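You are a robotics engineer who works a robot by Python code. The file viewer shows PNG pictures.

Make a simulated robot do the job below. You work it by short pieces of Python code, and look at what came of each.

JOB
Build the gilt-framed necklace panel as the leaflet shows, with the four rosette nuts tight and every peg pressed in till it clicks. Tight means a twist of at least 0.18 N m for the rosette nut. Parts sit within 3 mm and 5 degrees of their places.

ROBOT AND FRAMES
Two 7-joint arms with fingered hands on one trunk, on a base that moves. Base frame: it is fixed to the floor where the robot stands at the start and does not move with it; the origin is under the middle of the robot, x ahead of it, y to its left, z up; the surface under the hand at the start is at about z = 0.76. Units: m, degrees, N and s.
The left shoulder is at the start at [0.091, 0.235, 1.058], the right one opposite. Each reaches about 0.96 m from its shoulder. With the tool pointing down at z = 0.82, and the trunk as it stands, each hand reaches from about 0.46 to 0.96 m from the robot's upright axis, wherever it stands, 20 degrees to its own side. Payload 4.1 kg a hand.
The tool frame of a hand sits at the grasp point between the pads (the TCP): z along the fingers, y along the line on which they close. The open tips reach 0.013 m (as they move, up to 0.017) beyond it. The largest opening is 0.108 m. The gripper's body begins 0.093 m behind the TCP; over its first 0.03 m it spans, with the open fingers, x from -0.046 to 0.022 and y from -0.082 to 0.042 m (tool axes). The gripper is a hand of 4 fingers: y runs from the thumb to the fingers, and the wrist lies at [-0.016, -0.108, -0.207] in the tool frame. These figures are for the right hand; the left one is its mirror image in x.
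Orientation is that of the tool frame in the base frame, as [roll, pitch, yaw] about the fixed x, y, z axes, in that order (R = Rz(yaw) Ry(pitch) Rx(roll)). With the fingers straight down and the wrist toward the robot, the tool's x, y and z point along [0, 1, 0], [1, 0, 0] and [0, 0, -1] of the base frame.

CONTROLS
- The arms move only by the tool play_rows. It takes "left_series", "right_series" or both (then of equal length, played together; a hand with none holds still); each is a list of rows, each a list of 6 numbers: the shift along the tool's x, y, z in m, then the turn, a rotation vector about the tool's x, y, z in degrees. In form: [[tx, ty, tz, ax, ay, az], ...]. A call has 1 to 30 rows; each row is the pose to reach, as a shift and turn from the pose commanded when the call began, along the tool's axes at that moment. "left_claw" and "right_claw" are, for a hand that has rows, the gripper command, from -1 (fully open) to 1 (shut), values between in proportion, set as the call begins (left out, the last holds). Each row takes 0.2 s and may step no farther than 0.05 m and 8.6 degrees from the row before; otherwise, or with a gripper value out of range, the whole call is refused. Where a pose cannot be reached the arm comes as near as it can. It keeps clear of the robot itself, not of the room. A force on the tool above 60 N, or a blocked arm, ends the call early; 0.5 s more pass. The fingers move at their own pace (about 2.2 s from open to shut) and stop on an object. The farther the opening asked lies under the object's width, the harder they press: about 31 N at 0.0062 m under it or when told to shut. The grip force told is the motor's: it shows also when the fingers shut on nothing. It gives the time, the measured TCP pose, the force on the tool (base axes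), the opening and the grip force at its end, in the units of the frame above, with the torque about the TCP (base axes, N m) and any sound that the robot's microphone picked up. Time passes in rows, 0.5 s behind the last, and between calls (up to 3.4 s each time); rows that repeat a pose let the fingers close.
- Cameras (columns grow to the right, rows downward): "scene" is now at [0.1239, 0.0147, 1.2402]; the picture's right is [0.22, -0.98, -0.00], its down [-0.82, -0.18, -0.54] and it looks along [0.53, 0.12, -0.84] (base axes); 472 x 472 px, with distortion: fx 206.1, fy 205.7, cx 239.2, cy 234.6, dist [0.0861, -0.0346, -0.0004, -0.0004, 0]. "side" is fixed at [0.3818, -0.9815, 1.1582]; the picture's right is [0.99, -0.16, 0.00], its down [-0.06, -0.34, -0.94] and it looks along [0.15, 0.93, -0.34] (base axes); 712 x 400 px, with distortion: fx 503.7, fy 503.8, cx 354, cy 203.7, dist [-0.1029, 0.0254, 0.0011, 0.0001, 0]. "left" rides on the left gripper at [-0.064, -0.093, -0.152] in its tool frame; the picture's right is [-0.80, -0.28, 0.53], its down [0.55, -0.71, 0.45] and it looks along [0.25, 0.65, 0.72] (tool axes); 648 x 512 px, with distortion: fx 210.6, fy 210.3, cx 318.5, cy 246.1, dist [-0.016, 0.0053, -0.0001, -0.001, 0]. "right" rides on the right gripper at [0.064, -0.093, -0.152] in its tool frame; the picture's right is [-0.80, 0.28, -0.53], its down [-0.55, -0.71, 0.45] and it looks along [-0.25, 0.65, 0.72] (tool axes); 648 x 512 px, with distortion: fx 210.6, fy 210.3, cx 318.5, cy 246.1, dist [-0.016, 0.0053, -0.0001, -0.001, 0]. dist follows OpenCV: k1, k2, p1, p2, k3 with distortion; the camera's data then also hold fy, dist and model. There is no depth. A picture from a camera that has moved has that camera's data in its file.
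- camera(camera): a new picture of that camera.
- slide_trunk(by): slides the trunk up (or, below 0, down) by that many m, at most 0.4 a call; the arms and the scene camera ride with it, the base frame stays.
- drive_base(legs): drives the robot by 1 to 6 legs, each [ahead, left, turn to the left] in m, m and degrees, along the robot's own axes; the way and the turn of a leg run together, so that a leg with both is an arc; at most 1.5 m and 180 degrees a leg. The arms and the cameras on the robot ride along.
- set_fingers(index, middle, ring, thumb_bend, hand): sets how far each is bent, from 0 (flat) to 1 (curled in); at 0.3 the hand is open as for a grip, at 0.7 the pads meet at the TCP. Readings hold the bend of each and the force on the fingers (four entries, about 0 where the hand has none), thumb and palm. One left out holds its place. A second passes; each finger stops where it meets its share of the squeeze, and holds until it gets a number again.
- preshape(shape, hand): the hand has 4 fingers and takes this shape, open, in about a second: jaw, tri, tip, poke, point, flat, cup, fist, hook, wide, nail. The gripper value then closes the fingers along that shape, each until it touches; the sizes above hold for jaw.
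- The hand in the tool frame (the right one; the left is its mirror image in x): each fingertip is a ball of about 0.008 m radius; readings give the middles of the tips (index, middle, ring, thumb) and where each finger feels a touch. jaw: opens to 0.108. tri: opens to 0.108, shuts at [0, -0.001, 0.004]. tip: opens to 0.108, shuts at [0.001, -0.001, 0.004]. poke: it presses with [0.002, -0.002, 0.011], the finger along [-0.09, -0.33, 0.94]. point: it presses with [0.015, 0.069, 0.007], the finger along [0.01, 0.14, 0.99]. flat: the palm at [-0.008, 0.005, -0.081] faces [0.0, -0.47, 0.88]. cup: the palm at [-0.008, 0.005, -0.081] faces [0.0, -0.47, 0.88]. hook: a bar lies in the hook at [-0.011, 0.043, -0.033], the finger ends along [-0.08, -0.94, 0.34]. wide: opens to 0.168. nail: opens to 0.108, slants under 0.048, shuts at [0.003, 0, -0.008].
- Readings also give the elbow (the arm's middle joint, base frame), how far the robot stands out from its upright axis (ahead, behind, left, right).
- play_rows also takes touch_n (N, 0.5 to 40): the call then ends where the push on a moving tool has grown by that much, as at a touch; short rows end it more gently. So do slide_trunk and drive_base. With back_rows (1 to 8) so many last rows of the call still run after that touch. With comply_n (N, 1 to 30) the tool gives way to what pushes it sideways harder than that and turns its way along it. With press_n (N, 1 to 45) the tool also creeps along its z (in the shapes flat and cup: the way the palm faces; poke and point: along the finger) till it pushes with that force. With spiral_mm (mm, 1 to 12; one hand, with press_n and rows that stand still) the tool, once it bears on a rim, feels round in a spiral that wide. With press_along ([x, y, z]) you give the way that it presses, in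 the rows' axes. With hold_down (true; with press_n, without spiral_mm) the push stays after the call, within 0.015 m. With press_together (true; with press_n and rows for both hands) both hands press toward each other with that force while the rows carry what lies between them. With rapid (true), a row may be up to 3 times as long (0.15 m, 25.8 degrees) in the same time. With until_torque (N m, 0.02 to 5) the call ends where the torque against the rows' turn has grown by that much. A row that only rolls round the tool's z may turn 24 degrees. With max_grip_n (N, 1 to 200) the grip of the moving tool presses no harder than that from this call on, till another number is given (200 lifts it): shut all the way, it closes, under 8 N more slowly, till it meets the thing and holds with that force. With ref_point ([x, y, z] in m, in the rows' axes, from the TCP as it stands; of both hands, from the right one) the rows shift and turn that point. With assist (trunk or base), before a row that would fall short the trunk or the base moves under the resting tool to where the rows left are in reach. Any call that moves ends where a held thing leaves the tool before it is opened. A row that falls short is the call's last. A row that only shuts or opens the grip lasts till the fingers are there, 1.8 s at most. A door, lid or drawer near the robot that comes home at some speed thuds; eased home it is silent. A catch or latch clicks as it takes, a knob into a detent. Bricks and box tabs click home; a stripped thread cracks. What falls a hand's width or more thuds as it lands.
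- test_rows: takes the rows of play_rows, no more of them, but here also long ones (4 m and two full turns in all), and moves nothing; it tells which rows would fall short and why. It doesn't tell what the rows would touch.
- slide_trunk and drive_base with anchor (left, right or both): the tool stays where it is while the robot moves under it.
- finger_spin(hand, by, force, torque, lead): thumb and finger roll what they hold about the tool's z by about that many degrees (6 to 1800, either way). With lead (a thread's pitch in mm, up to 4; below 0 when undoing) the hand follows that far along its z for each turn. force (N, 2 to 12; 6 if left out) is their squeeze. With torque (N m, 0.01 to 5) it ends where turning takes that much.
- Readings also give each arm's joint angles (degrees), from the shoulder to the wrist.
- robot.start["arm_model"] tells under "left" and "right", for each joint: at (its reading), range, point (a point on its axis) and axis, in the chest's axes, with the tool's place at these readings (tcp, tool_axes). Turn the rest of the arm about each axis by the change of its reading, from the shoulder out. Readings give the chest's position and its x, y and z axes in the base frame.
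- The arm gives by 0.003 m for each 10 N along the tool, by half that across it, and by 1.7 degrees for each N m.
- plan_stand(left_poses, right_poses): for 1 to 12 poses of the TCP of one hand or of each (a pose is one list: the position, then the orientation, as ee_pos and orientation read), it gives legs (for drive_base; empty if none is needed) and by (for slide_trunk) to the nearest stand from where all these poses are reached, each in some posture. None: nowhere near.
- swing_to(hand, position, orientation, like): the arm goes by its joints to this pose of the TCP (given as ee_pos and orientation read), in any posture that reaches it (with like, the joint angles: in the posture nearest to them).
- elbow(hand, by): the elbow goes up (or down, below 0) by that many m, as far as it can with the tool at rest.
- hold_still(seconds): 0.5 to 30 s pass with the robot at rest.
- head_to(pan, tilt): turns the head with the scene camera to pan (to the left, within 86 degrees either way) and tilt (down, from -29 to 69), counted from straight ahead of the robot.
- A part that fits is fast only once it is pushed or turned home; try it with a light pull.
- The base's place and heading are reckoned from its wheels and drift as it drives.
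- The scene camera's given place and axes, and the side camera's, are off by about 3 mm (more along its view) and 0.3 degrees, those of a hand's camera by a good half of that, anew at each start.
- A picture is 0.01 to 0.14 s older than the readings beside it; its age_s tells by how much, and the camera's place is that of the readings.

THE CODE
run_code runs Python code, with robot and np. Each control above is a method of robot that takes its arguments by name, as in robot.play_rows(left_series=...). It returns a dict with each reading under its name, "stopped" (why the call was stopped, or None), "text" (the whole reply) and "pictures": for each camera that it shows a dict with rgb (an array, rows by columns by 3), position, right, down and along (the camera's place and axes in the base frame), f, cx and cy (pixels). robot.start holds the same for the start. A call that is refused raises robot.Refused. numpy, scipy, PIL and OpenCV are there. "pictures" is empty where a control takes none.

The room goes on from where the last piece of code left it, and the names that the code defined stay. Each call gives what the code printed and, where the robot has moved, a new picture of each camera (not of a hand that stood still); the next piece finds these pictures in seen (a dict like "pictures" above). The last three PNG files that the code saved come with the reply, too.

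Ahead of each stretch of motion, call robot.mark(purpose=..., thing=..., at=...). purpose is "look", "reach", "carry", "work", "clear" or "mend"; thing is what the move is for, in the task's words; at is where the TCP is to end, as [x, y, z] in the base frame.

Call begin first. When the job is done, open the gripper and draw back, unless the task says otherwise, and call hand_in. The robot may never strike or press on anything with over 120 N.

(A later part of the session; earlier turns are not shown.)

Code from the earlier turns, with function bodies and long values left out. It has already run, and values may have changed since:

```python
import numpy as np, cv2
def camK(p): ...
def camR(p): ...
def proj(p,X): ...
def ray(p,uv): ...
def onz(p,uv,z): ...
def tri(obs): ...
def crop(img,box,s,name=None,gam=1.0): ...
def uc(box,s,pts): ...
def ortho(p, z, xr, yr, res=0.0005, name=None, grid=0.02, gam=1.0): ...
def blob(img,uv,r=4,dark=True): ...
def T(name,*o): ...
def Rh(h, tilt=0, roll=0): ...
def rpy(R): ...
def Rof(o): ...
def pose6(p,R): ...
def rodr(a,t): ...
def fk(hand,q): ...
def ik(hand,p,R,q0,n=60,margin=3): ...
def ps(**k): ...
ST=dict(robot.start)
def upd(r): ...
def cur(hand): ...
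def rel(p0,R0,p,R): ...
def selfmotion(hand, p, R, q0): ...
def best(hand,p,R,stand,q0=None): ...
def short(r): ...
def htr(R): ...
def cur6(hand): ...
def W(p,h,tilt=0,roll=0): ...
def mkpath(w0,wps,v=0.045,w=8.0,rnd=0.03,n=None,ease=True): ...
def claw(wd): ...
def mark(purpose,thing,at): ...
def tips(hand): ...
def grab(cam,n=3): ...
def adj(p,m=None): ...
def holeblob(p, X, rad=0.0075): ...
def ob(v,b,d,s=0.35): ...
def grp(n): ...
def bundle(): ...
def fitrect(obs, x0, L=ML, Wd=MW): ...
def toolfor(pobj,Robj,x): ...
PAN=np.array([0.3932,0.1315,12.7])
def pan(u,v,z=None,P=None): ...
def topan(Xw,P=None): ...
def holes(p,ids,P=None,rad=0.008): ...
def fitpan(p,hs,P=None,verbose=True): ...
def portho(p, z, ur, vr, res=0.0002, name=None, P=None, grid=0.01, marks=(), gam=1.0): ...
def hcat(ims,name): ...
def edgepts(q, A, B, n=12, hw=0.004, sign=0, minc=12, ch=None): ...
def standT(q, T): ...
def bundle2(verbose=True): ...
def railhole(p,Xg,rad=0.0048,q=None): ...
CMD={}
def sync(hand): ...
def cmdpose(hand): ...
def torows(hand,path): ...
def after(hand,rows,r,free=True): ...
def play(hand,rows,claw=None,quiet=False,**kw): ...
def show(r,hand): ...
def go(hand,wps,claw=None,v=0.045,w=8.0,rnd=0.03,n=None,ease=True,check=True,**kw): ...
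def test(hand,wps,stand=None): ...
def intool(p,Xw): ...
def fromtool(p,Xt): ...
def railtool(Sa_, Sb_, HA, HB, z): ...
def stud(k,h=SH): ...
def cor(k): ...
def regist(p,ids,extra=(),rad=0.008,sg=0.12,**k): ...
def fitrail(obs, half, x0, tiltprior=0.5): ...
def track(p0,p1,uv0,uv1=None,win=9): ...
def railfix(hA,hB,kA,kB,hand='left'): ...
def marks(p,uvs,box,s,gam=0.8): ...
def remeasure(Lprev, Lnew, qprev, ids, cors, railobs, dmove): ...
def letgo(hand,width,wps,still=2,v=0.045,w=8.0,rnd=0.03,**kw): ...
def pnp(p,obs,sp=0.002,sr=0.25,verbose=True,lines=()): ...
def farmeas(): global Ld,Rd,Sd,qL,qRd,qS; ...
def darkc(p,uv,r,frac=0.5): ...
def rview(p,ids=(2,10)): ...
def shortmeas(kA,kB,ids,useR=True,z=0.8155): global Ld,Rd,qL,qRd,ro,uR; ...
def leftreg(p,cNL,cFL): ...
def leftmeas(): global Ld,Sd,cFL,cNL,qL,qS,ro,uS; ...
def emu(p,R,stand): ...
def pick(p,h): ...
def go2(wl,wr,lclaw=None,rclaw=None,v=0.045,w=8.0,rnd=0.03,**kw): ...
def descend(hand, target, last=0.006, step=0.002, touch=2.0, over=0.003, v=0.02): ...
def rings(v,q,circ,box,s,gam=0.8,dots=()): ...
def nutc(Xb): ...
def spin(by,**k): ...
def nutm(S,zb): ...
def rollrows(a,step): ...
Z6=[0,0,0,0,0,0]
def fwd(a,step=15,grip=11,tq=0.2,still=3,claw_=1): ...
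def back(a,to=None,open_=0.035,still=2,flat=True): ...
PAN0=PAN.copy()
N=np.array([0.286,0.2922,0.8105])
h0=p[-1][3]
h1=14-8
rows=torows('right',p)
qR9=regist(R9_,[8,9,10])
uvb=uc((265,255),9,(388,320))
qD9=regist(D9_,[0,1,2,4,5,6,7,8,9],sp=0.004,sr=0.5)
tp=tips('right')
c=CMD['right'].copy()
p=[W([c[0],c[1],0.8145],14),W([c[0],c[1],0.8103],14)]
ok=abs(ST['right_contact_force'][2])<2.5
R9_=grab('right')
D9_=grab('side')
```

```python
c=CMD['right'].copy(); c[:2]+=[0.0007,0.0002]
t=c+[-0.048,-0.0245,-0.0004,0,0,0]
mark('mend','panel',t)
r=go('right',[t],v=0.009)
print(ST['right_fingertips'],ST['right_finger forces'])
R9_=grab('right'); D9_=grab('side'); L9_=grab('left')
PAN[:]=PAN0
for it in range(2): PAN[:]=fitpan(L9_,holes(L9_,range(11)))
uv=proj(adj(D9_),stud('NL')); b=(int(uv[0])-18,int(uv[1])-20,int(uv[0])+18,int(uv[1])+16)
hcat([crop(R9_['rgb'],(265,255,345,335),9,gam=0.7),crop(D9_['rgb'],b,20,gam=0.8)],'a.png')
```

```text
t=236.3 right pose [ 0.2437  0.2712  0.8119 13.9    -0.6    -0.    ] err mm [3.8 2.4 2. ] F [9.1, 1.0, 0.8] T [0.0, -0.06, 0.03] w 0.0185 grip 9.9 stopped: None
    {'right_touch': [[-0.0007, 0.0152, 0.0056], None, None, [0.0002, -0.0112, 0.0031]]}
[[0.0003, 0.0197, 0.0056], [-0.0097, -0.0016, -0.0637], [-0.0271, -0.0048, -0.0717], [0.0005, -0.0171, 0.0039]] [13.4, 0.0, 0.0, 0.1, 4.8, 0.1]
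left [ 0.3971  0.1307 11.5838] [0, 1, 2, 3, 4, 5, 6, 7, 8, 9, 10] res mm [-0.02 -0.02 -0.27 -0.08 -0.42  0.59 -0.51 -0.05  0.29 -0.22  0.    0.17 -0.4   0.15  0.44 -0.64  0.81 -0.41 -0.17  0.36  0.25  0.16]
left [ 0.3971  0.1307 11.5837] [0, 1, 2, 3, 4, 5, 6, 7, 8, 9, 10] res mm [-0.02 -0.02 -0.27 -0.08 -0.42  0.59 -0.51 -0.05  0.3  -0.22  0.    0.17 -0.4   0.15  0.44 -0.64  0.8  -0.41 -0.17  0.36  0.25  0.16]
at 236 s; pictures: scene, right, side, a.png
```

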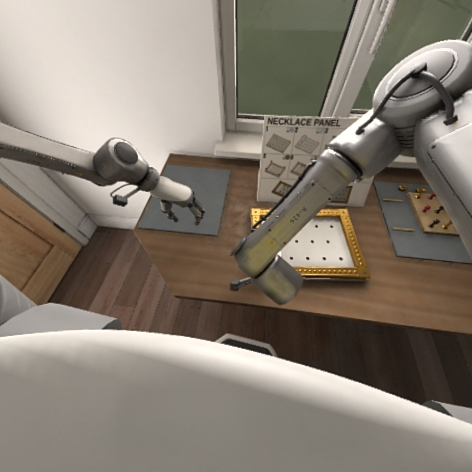

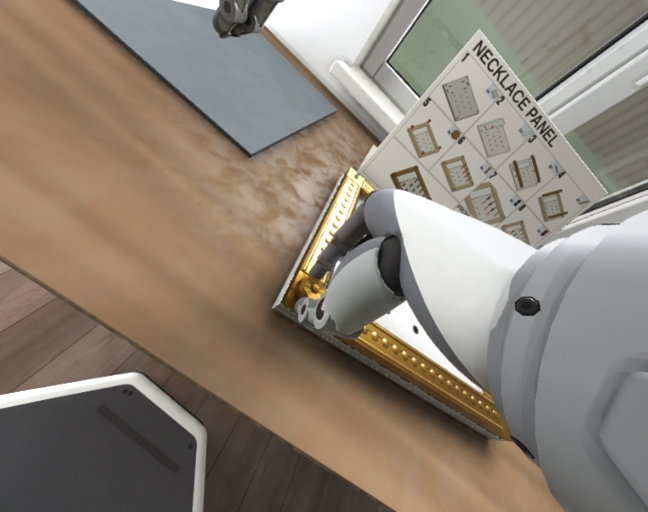

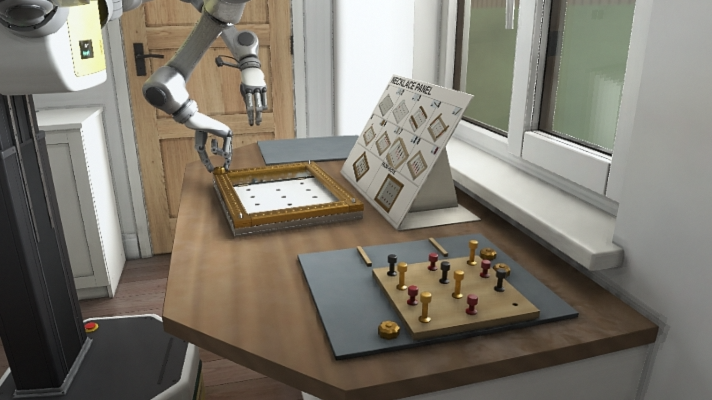

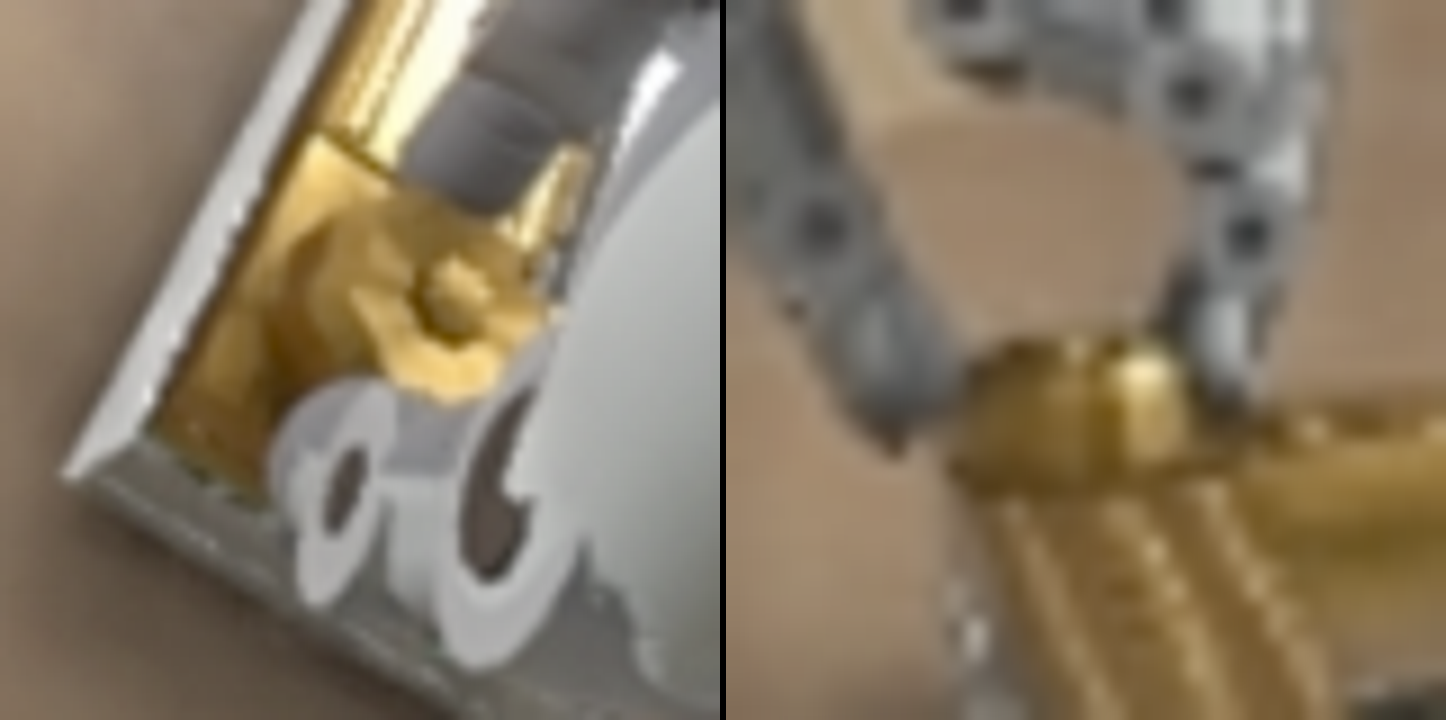

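```python
def fwd(a,to=None,step=15,grip=10,tq=0.2,still=3,claw_=1):
    w0=CMD['right'].copy(); w0[4:]=0
    if to is not None: w0[:3]=to
    n=int(np.ceil(abs(a)/step))
    path=[w0]*still+[w0+[0,0,0,-a*(i+1)/n,0,0] for i in range(n)]
    r=play('right',torows('right',path),claw_,max_grip_n=grip,until_torque=tq)
    print('    tips',ST['right_fingertips'][0],ST['right_fingertips'][3],ST['right_finger forces']); return r
def look(name='a.png'):
    Rv=grab('right',2); Dv=grab('side',2)
    uv=proj(adj(Dv),cur6('right')[:3]); b=(int(uv[0])-18,int(uv[1])-18,int(uv[0])+18,int(uv[1])+18)
    hcat([crop(Rv['rgb'],(275,255,345,325),9,gam=0.7),crop(Dv['rgb'],b,17.5,gam=0.8)],name); return Rv,Dv
ctr=np.array([0.2455,0.2711,0.8098])
mark('work','rosette nut',ctr)
r=fwd(135,ctr,still=2,claw_=None)
Rv,Dv=look()
```

```text
t=239.1 right pose [   0.2468    0.2694    0.8113 -121.0005   -0.2       0.3   ] err mm [ 1.3 -1.7  1.5] F [4.2, -8.7, 3.2] T [0.0, -0.01, 0.01] w 0.0193 grip 10.6 stopped: None
    {'right_touch': [[0.0004, 0.0127, 0.0053], None, None, [0.0002, -0.0118, 0.0034]]}
    tips [0.0015, 0.018, 0.0048] [-0.0006, -0.0192, 0.0032] [13.1, 0.0, 0.1, 0.1, 7.2, 0.0]
at 239 s; pictures: scene, right, side, a.png
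```

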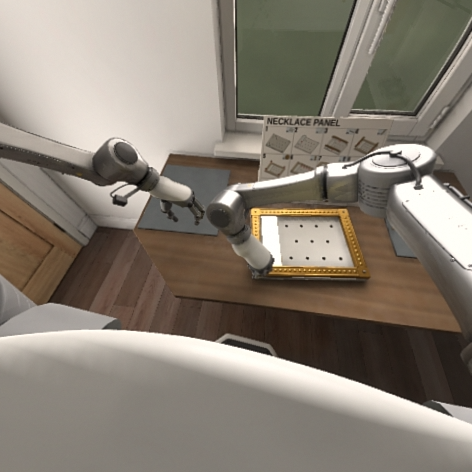

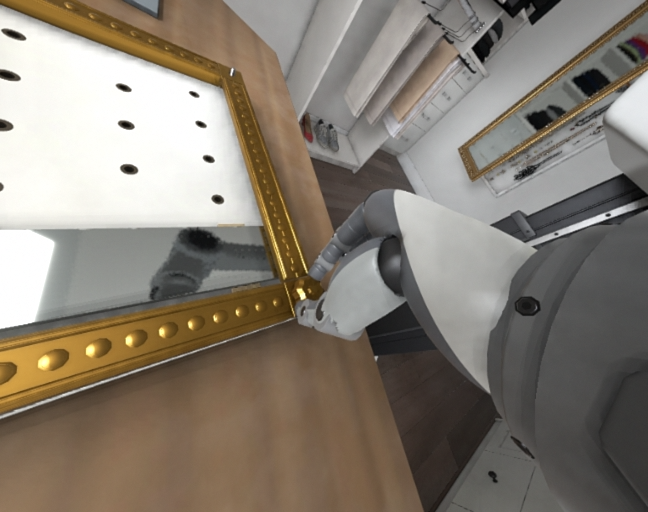

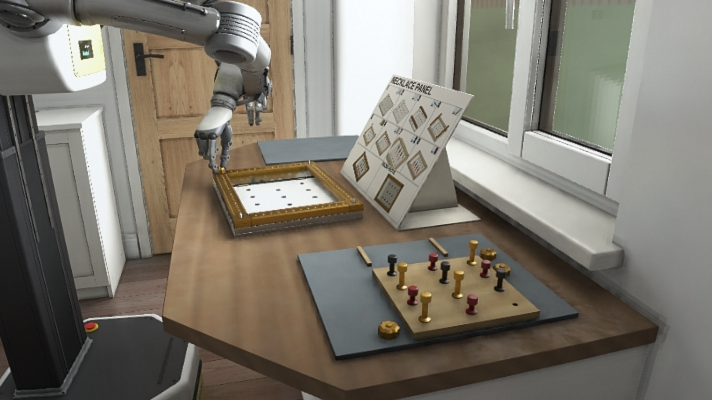

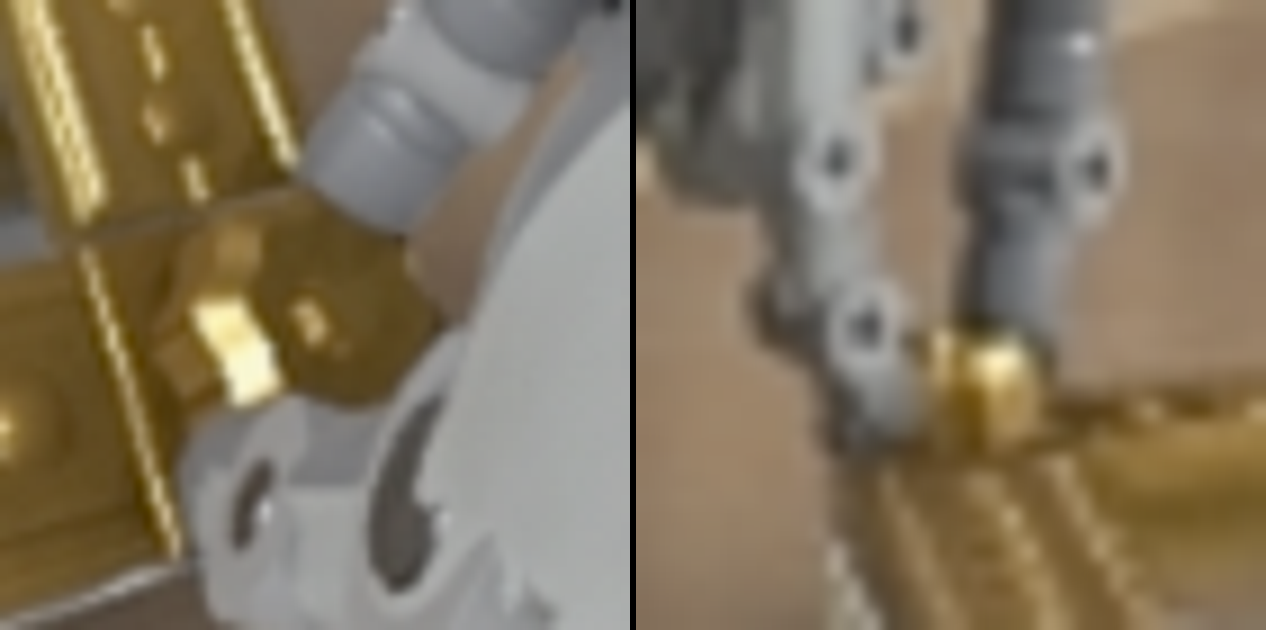

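```python
for it in range(2): Pr=fitpan(Rv,holes(Rv,range(4,11))); PAN[:]=Pr
print(stud('NL'))
Lv=grab('left'); print(fitpan(Lv,holes(Lv,range(11))))
def back(a,to=None,open_=0.040,lift=0.008,step=23):
    c=CMD['right'].copy(); w0=c.copy(); w0[4:]=0
    if to is not None: w0[:3]=to
    up=np.array([0,0,lift,0,0,0]); n=int(np.ceil((abs(a)-8)/step))
    path=[c,w0+up*0.4,w0+up]+[w0+up+[0,0,0,(a-8)*(i+1)/n,0,0] for i in range(n)]+[w0+up*0.45+[0,0,0,a,0,0],w0+[0,0,0,a,0,0]]
    return play('right',torows('right',path),claw(open_))
```

```text
right [ 0.3954  0.1329 11.7709] [4, 5, 6, 7, 8, 9, 10] res mm [-0.12 -0.09 -0.1  -0.01 -0.15  0.09  0.14 -0.09  0.09  0.01  0.08  0.    0.05  0.07]
right [ 0.3954  0.1329 11.7708] [4, 5, 6, 7, 8, 9, 10] res mm [-0.12 -0.09 -0.1  -0.01 -0.15  0.09  0.14 -0.09  0.09  0.02  0.08  0.    0.05  0.07]
[0.2446 0.2697 0.8035]
left [ 0.397   0.1307 11.5946] [0, 1, 2, 3, 4, 5, 6, 7, 8, 9, 10] res mm [-0.2  -0.06  0.17  0.11 -0.45  0.29 -0.52  0.07  0.17 -0.35 -0.2   0.34 -0.47  0.18  0.59 -0.46  0.51 -0.34  0.21  0.47  0.19 -0.25]
[ 0.397   0.1307 11.5946]
at 239 s; pictures: none, as the robot has not moved
```

```python
EC=0.0015
def atn(N,h,dz=0): return W([N[0]+EC*np.cos(np.radians(h)),N[1]+EC*np.sin(np.radians(h)),N[2]+dz],h)
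def back(N,h1,open_=0.040,lift=0.008,step=23):
    c=CMD['right'].copy(); h0=c[3]; a=(h1-h0)%360; n=int(np.ceil((a-8)/step))
    m=lambda h,dz:W([N[0],N[1],N[2]+dz],h)
    path=[c,m(h0,lift*0.4),m(h0,lift)]+[m(h0+(a-8)*(i+1)/n,lift) for i in range(n)]+[atn(N,h1,lift*0.45),atn(N,h1)]
    return play('right',torows('right',path),claw(open_))
def fwd(N,a,step=15,grip=10,tq=0.2,still=3,claw_=1):
    h0=CMD['right'][3]; n=int(np.ceil(abs(a)/step))
    path=[atn(N,h0)]*still+[atn(N,h0-a*(i+1)/n) for i in range(n)]
    r=play('right',torows('right',path),claw_,max_grip_n=grip,until_torque=tq)
    print('    tips',ST['right_fingertips'][0],ST['right_fingertips'][3],ST['right_finger forces']); return r
N=np.array([0.2462,0.2693,0.8096])
r=back(N,14)
Rv,Dv=look()
```

```text
t=244.1 right pose [ 0.2488  0.2704  0.8112 14.      0.     -0.3   ] err mm [1.1 0.7 1.6] F [0.5, -0.1, 0.8] T [0.0, -0.01, 0.02] w 0.0388 grip 0.0 stopped: None
at 244 s; pictures: scene, right, side, a.png
```

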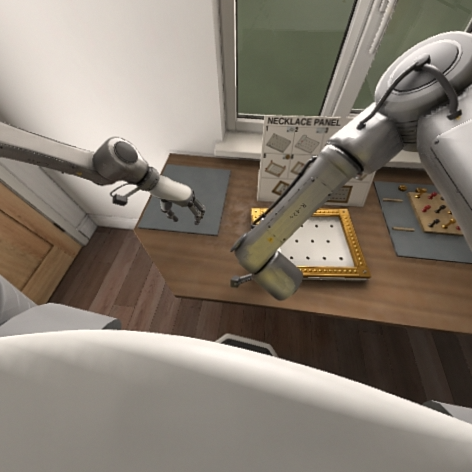

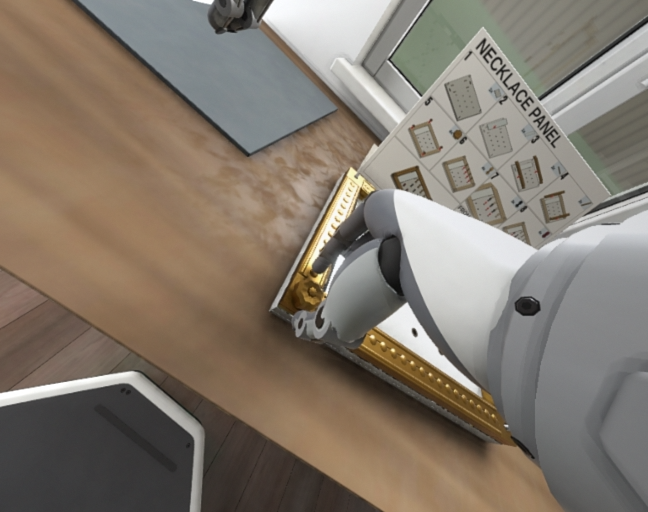

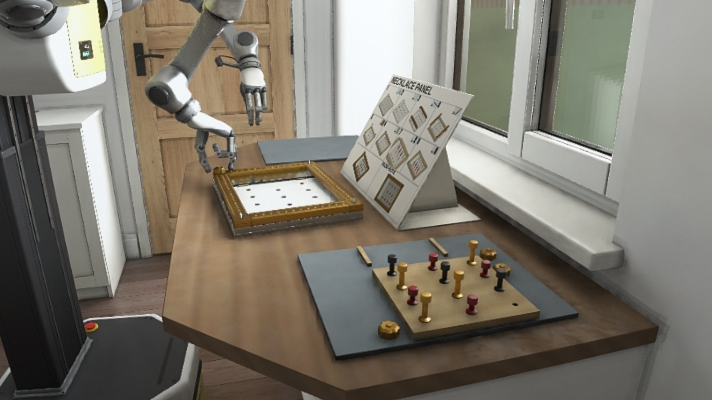

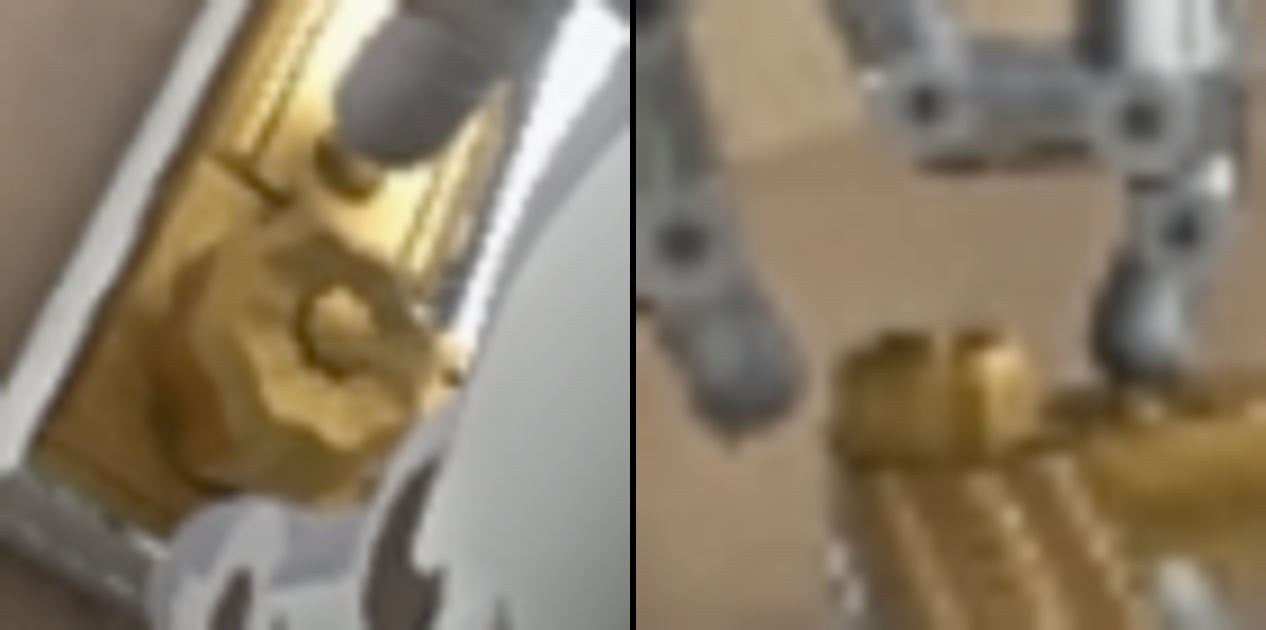

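```python
N=np.array([0.2458,0.2695,0.8092])
try:
    r=fwd(N,135)
except robot.Refused as e: print('refused',e)
Rv,Dv=look()
```

```text
t=248.0 right pose [   0.2464    0.2695    0.8101 -121.9005   -0.2       0.3   ] err mm [1.4 1.3 0.9] F [2.1, -5.2, -1.1] T [-0.03, 0.02, 0.0] w 0.021 grip 10.2 stopped: None
    {'right_touch': [[-0.0002, 0.0127, 0.0046], None, None, [-0.0007, -0.0132, 0.0036]]}
    tips [0.0005, 0.0165, 0.0052] [-0.0011, -0.0208, 0.0022] [10.5, 0.0, 0.1, 0.0, 7.5, 0.0]
at 248 s; pictures: scene, right, side, a.png
```

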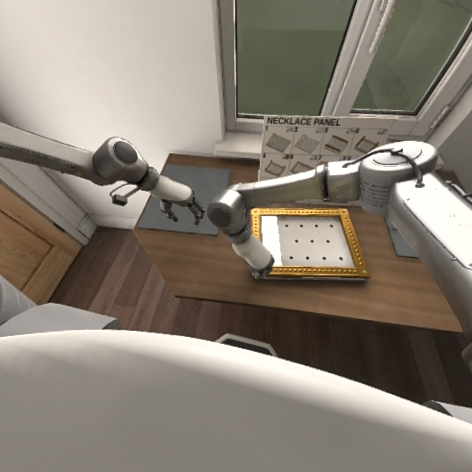

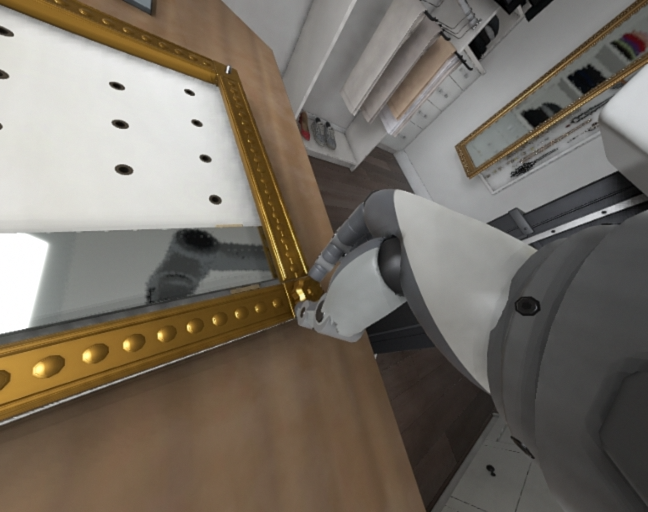

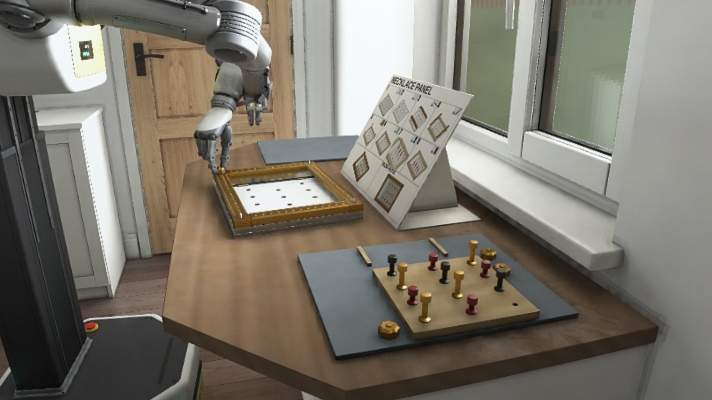

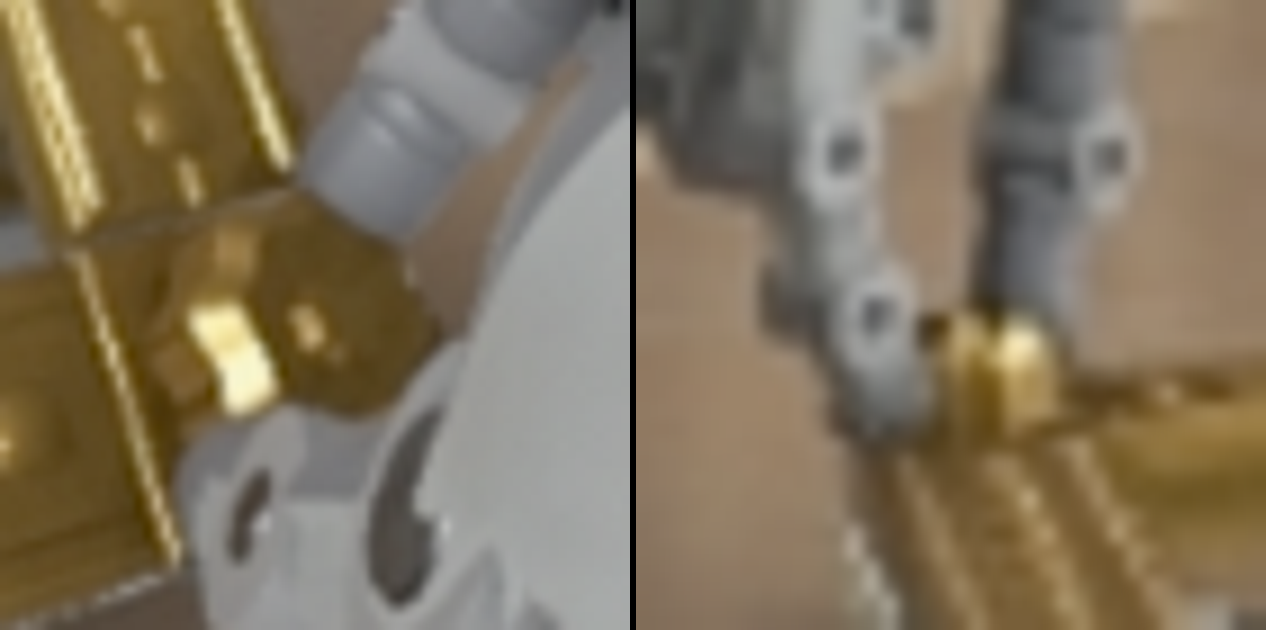

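```python
def strokes(N,h1,a,nmax,tq=0.2,grip=10):
    for k in range(nmax):
        F=np.array(ST['right_contact_force'])
        if ST['right_finger_force']>3: N[:2]+=np.clip(F[:2]*0.00012,-0.001,0.001)
        r=back(N,h1)
        F=np.array(ST['right_contact_force'])
        if r['stopped'] or np.linalg.norm(F[:2])>2.5 or F[2]>3.5 or any(t is not None for t in r.get('right_touch',[])): print('back: contact'); return 'back'
        r=fwd(N,a,tq=tq,grip=grip)
        if r['stopped']: return 'stop'
        if not 0.0155<ST['right_width']<0.028: print('bad width'); return 'width'
        if np.linalg.norm(ST['right_contact_force'][:2])>10: print('side force'); return 'force'
    return 'free'
print(strokes(N,14,135,2),N)
Rv,Dv=look()
```

```text
t=252.0 right pose [ 0.2471  0.2702  0.81   14.1     0.1    -0.    ] err mm [-0.4  1.   0.8] F [0.1, 0.6, -0.4] T [-0.02, -0.03, 0.01] w 0.0396 grip 0.0 stopped: None
t=256.0 right pose [   0.2466    0.269     0.8112 -121.5005   -0.2       0.3   ] err mm [1.3 1.4 2. ] F [-1.4, -4.3, 0.1] T [0.0, 0.01, -0.02] w 0.0185 grip 9.9 stopped: None
    {'right_touch': [[0.0009, 0.0118, 0.005], None, None, [0.0004, -0.014, 0.0029]]}
    tips [0.0015, 0.0171, 0.005] [-0.001, -0.0191, 0.003] [11.6, 0.0, 0.0, 0.1, 6.9, 0.0]
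t=260.1 right pose [ 0.2473  0.2705  0.8112 14.4003 -0.1    -0.3   ] err mm [-0.   1.8  2. ] F [-0.1, -0.8, -0.1] T [0.0, -0.01, -0.02] w 0.0393 grip 0.1 stopped: None
t=263.8 right pose [   0.2463    0.2661    0.8109 -121.4012   -0.2       0.7   ] err mm [ 1.2 -1.   1.7] F [4.3, -7.3, 0.8] T [-0.04, 0.0, 0.06] w 0.0208 grip 9.9 stopped: None
    {'right_touch': [[-0.0013, 0.0116, 0.004], None, None, [-0.0029, -0.0152, 0.0026]]}
    tips [0.0009, 0.0157, 0.0041] [-0.0006, -0.0215, 0.0032] [14.1, 0.0, 0.1, 0.0, 8.0, 0.0]
free [0.2459 0.2684 0.8092]
at 264 s; pictures: scene, side, a.png
```

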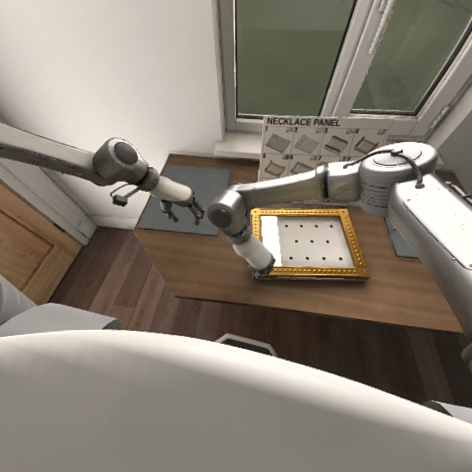

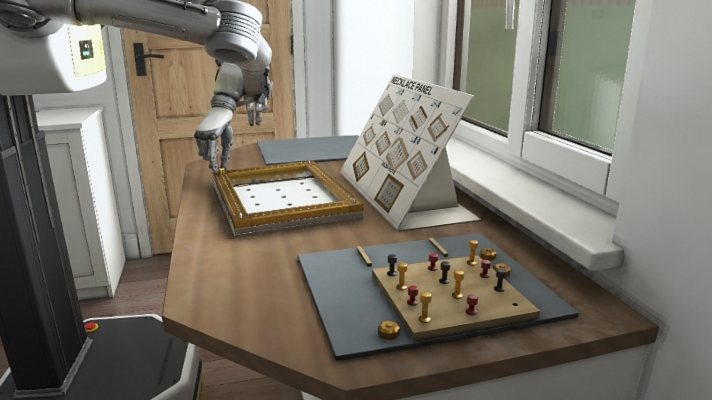

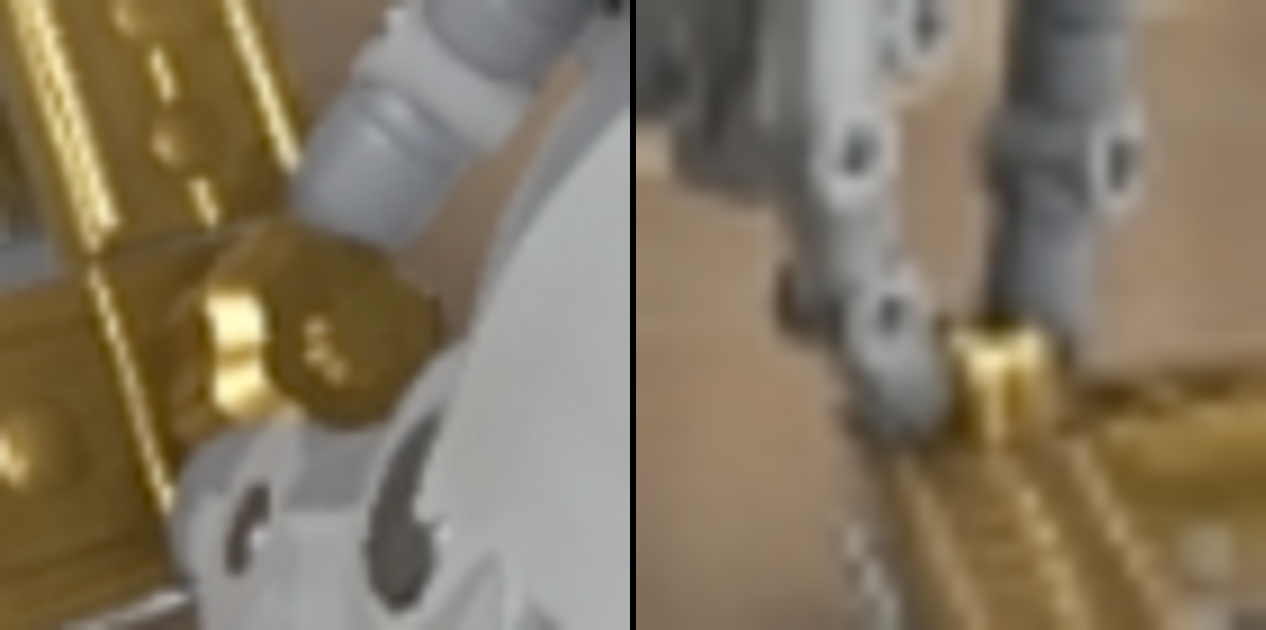

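```python
Rv=grab('right',4); Lv=grab('left',4); Dv=grab('side',4)
for it in range(2): Pr=fitpan(Rv,holes(Rv,range(4,11))); PAN[:]=Pr
print(stud('NL'),fitpan(Lv,holes(Lv,range(11))))
qv=regist(Rv,range(4,11)); S=stud('NL')
def nutm(S,zb): 
    B=np.array([S[0],S[1],zb]); return [(B+[0,0,0.012],0.0115,(0,255,255)),(B+[0,0,0.009],0.0145,(0,255,0)),(B,0.0145,(255,0,255))]
hcat([crop(Rv['rgb'],(280,265,330,315),14,gam=0.5),rings(Rv,qv,nutm(S+[0.0006,-0.0006,0],0.7957),(280,265,330,315),14,gam=0.5)],'a.png')
uv=proj(adj(Lv),S); b=(int(uv[0])-22,int(uv[1])-22,int(uv[0])+22,int(uv[1])+22)
crop(Lv['rgb'],b,16,'b.png',gam=0.7)
```

```text
right [ 0.3951  0.1319 11.9336] [4, 5, 6, 7, 8, 9, 10] res mm [-0.21 -0.33 -0.26  0.01 -0.31  0.23  0.31 -0.38  0.21 -0.06  0.2   0.13  0.05  0.38]
right [ 0.3951  0.1319 11.9336] [4, 5, 6, 7, 8, 9, 10] res mm [-0.21 -0.33 -0.26  0.02 -0.31  0.23  0.31 -0.38  0.21 -0.06  0.2   0.13  0.06  0.38]
left [ 0.3976  0.133  11.6121] [0, 1, 2, 3, 4, 5, 6, 7, 8, 9, 10] res mm [-0.27  0.31 -0.05  0.26 -0.4   0.27 -0.41 -0.52  0.23  0.28 -0.19  0.43 -0.22 -0.02  0.48  0.03  0.74 -0.25 -0.07 -0.17  0.16 -0.63]
[0.244  0.2682 0.8035] [ 0.3976  0.133  11.6121]
right pnp shift mm [ 0.11 -1.21 -1.54] rot [-0.08  0.    0.  ] res px [ 0.02 -0.01 -0.    0.02  0.01 -0.   -0.01  0.01  0.01  0.02 -0.05 -0.04  0.02  0.  ] lines/sig []
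  holes [4, 5, 6, 7, 8, 9, 10]
at 264 s; pictures: a.png, b.png
```

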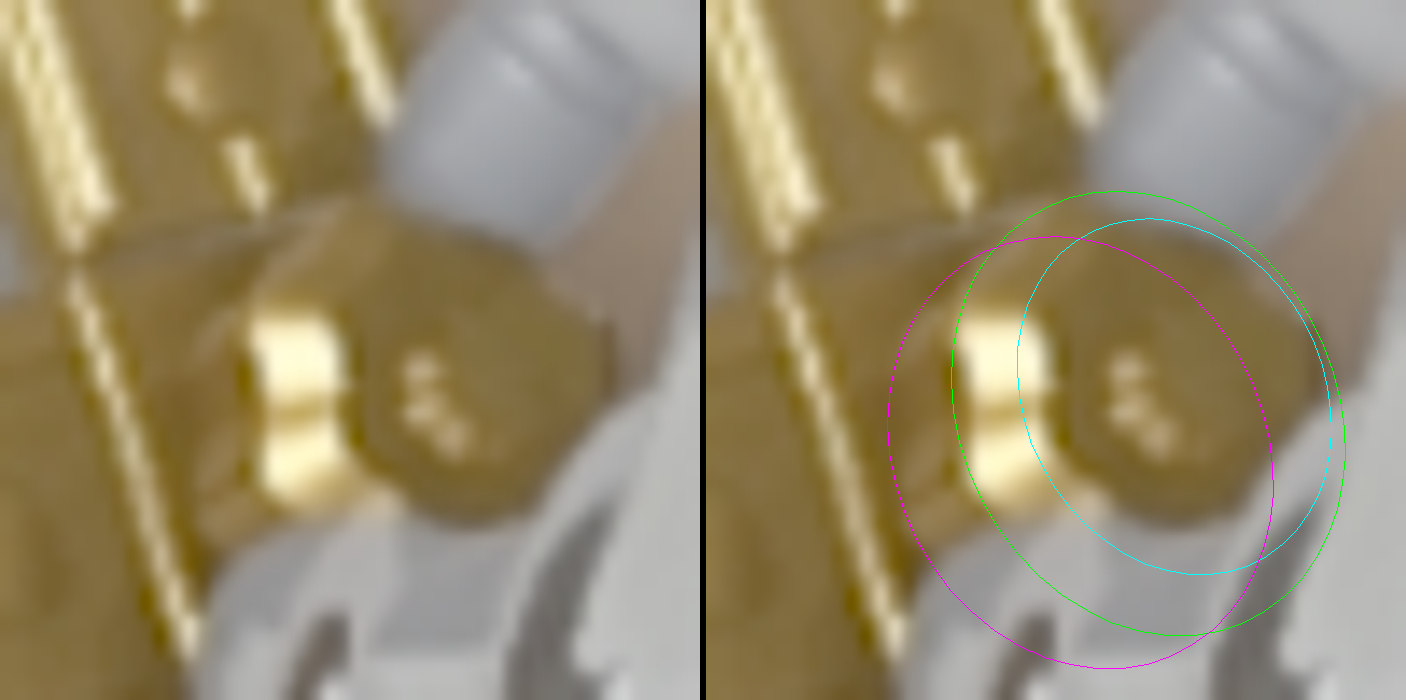

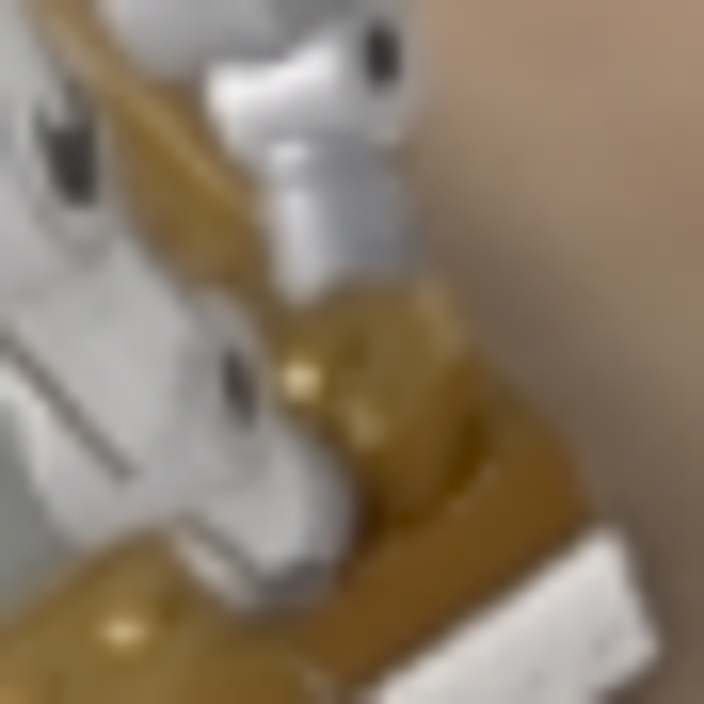

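```python
N=np.array([0.2464,0.2674,0.8087])
r=fwd(N,24,step=4,grip=15,tq=0.17,still=2)
Rv,Dv=look()
```

```text
t=265.9 right pose [   0.2443    0.2674    0.8092 -144.8005   -0.2       0.3   ] err mm [-0.9  0.9  0.5] F [2.6, -2.3, 0.4] T [0.01, -0.03, 0.16] w 0.0208 grip 15.0 stopped: None
    {'right_touch': [[0.0007, 0.011, 0.0046], None, None, [-0.0004, -0.0155, 0.0031]]}
    tips [0.0019, 0.016, 0.0044] [-0.0011, -0.0211, 0.0034] [14.0, 0.0, 0.1, 0.1, 13.9, 0.1]
at 266 s; pictures: scene, right, side, a.png
```

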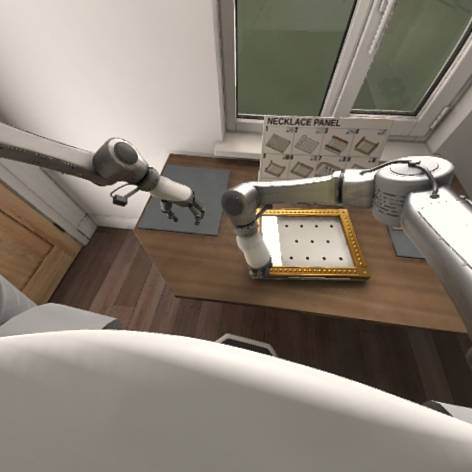

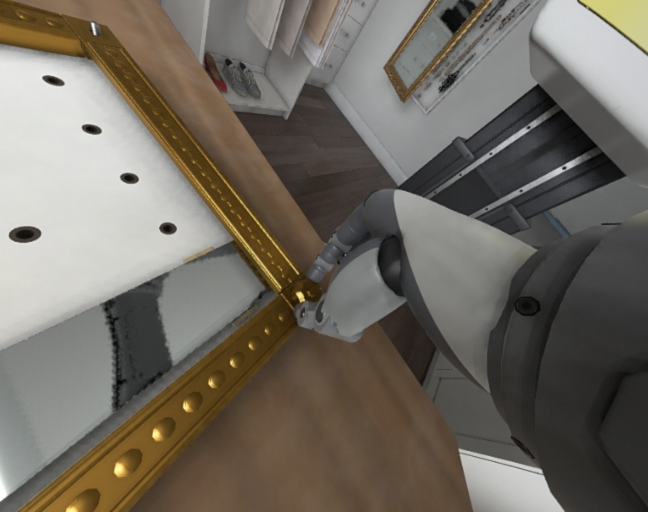

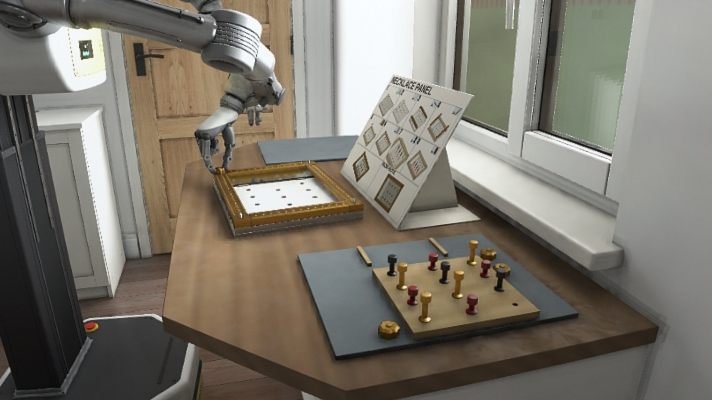

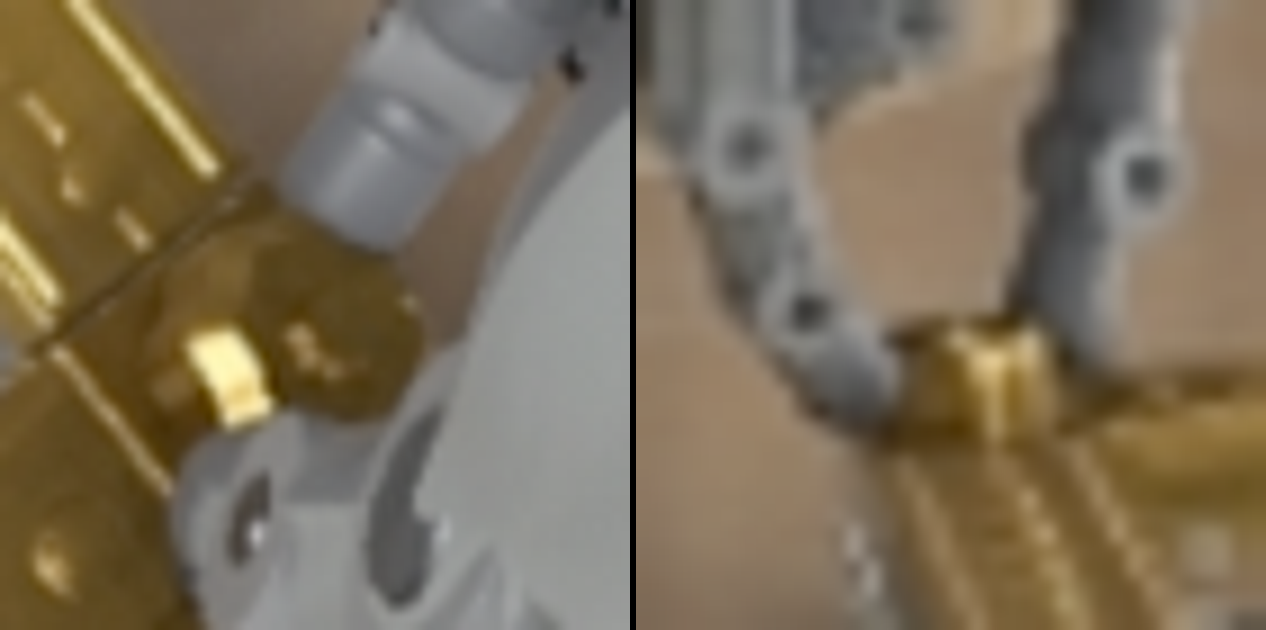

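```python
N=np.array([0.2464,0.2673,0.8085])
h0=CMD['right'][3]
print(robot.test_rows(right_series=torows('right',[atn(N,h0-k) for k in (8,16,24)]))['text'][:100])
Rv0=Rv;Dv0=Dv
r=fwd(N,21,step=3,grip=26,tq=0.10,still=2)
Rv,Dv=look()
```

```text
every row is in reach
right fingertips at the last pose, as now bent (base frame): [[0.23, 0.263, 0.
t=267.2 right pose [   0.2451    0.2661    0.8103 -147.4995    0.1       0.6   ] err mm [0. 0. 0.] F [0.8, -0.2, 0.1] T [0.02, -0.02, 0.14] w 0.0172 grip 26.1 stopped: stopped in row 5 (right hand): the torque grew by the amount asked; the commanded pose is now the measured one
    {'right_touch': [[-0.0004, 0.0111, 0.0034], None, None, [0.0, -0.015, 0.0025]]}
    tips [0.0003, 0.0146, 0.0044] [-0.0011, -0.0211, 0.0034] [25.2, 0.0, 0.1, 0.0, 25.5, 0.0]
at 267 s; pictures: scene, right, side, a.png
```

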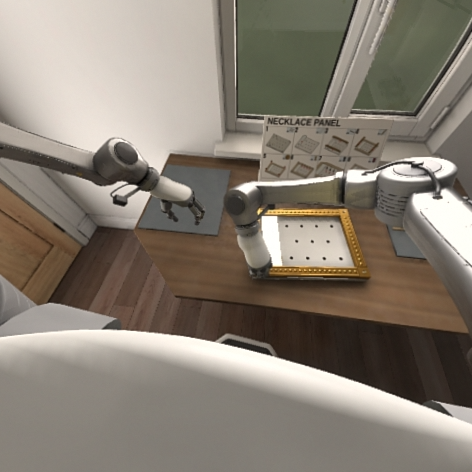

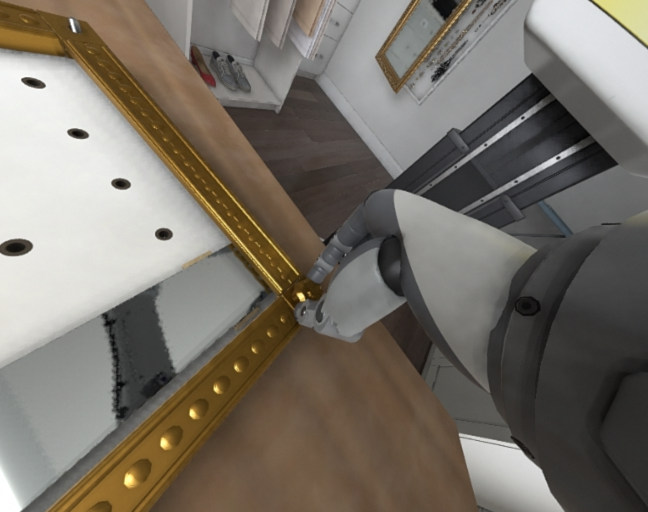

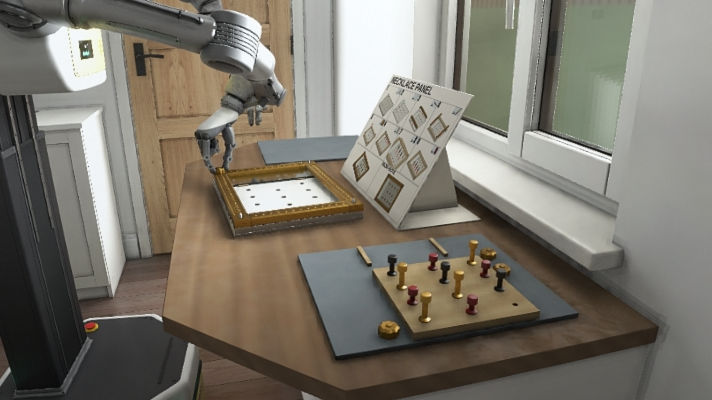

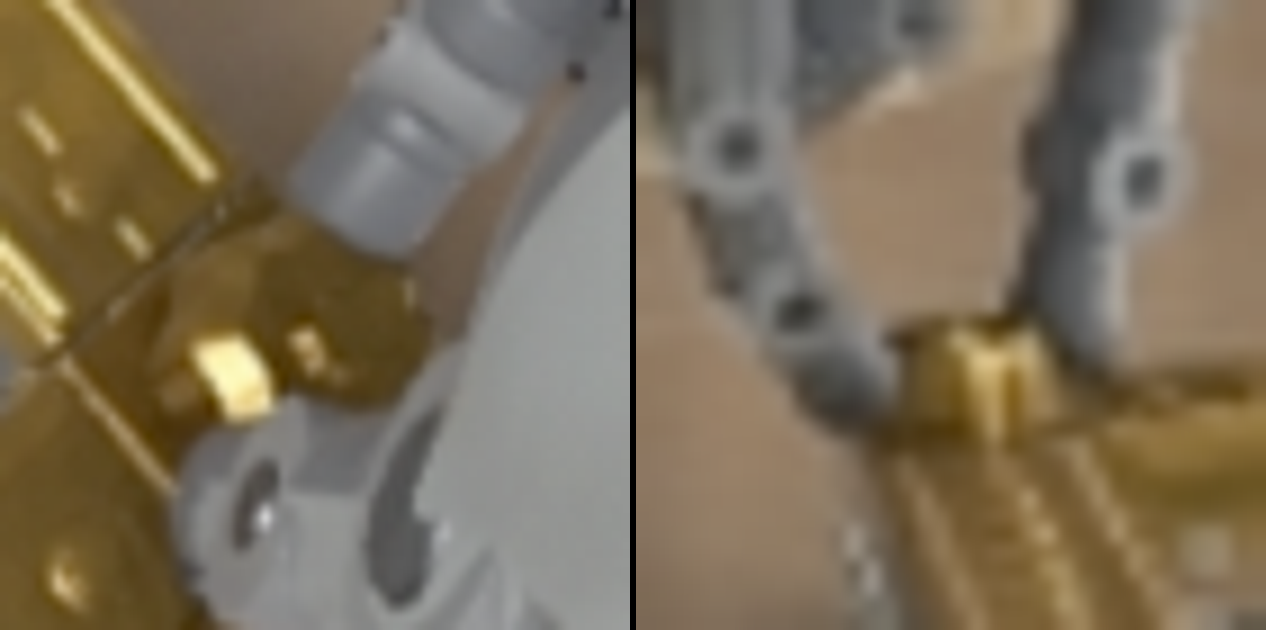

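```python
r=play('right',[[0,0,0,0,0,2],[0,0,0,0,0,4],[0,0,0,0,0,4]],until_torque=0.22)
print(ST['right_fingertips'],ST['right_finger forces'])
Rv,Dv=look()
```

```text
t=268.3 right pose [   0.245     0.266     0.8104 -151.2992    0.3       0.3   ] err mm [-0.1 -0.1  0.1] F [-1.5, 0.3, 0.6] T [-0.04, 0.01, 0.25] w 0.0169 grip 25.5 stopped: None
    {'right_touch': [[0.0004, 0.0113, 0.004], None, None, [-0.0006, -0.015, 0.0035]]}
[[0.0005, 0.0154, 0.0034], [-0.0088, -0.0033, -0.0638], [-0.028, -0.0044, -0.071], [-0.0011, -0.0211, 0.0034]] [26.2, 0.1, 0.0, 0.1, 25.4, 0.1]
at 268 s; pictures: scene, right, side, a.png
```

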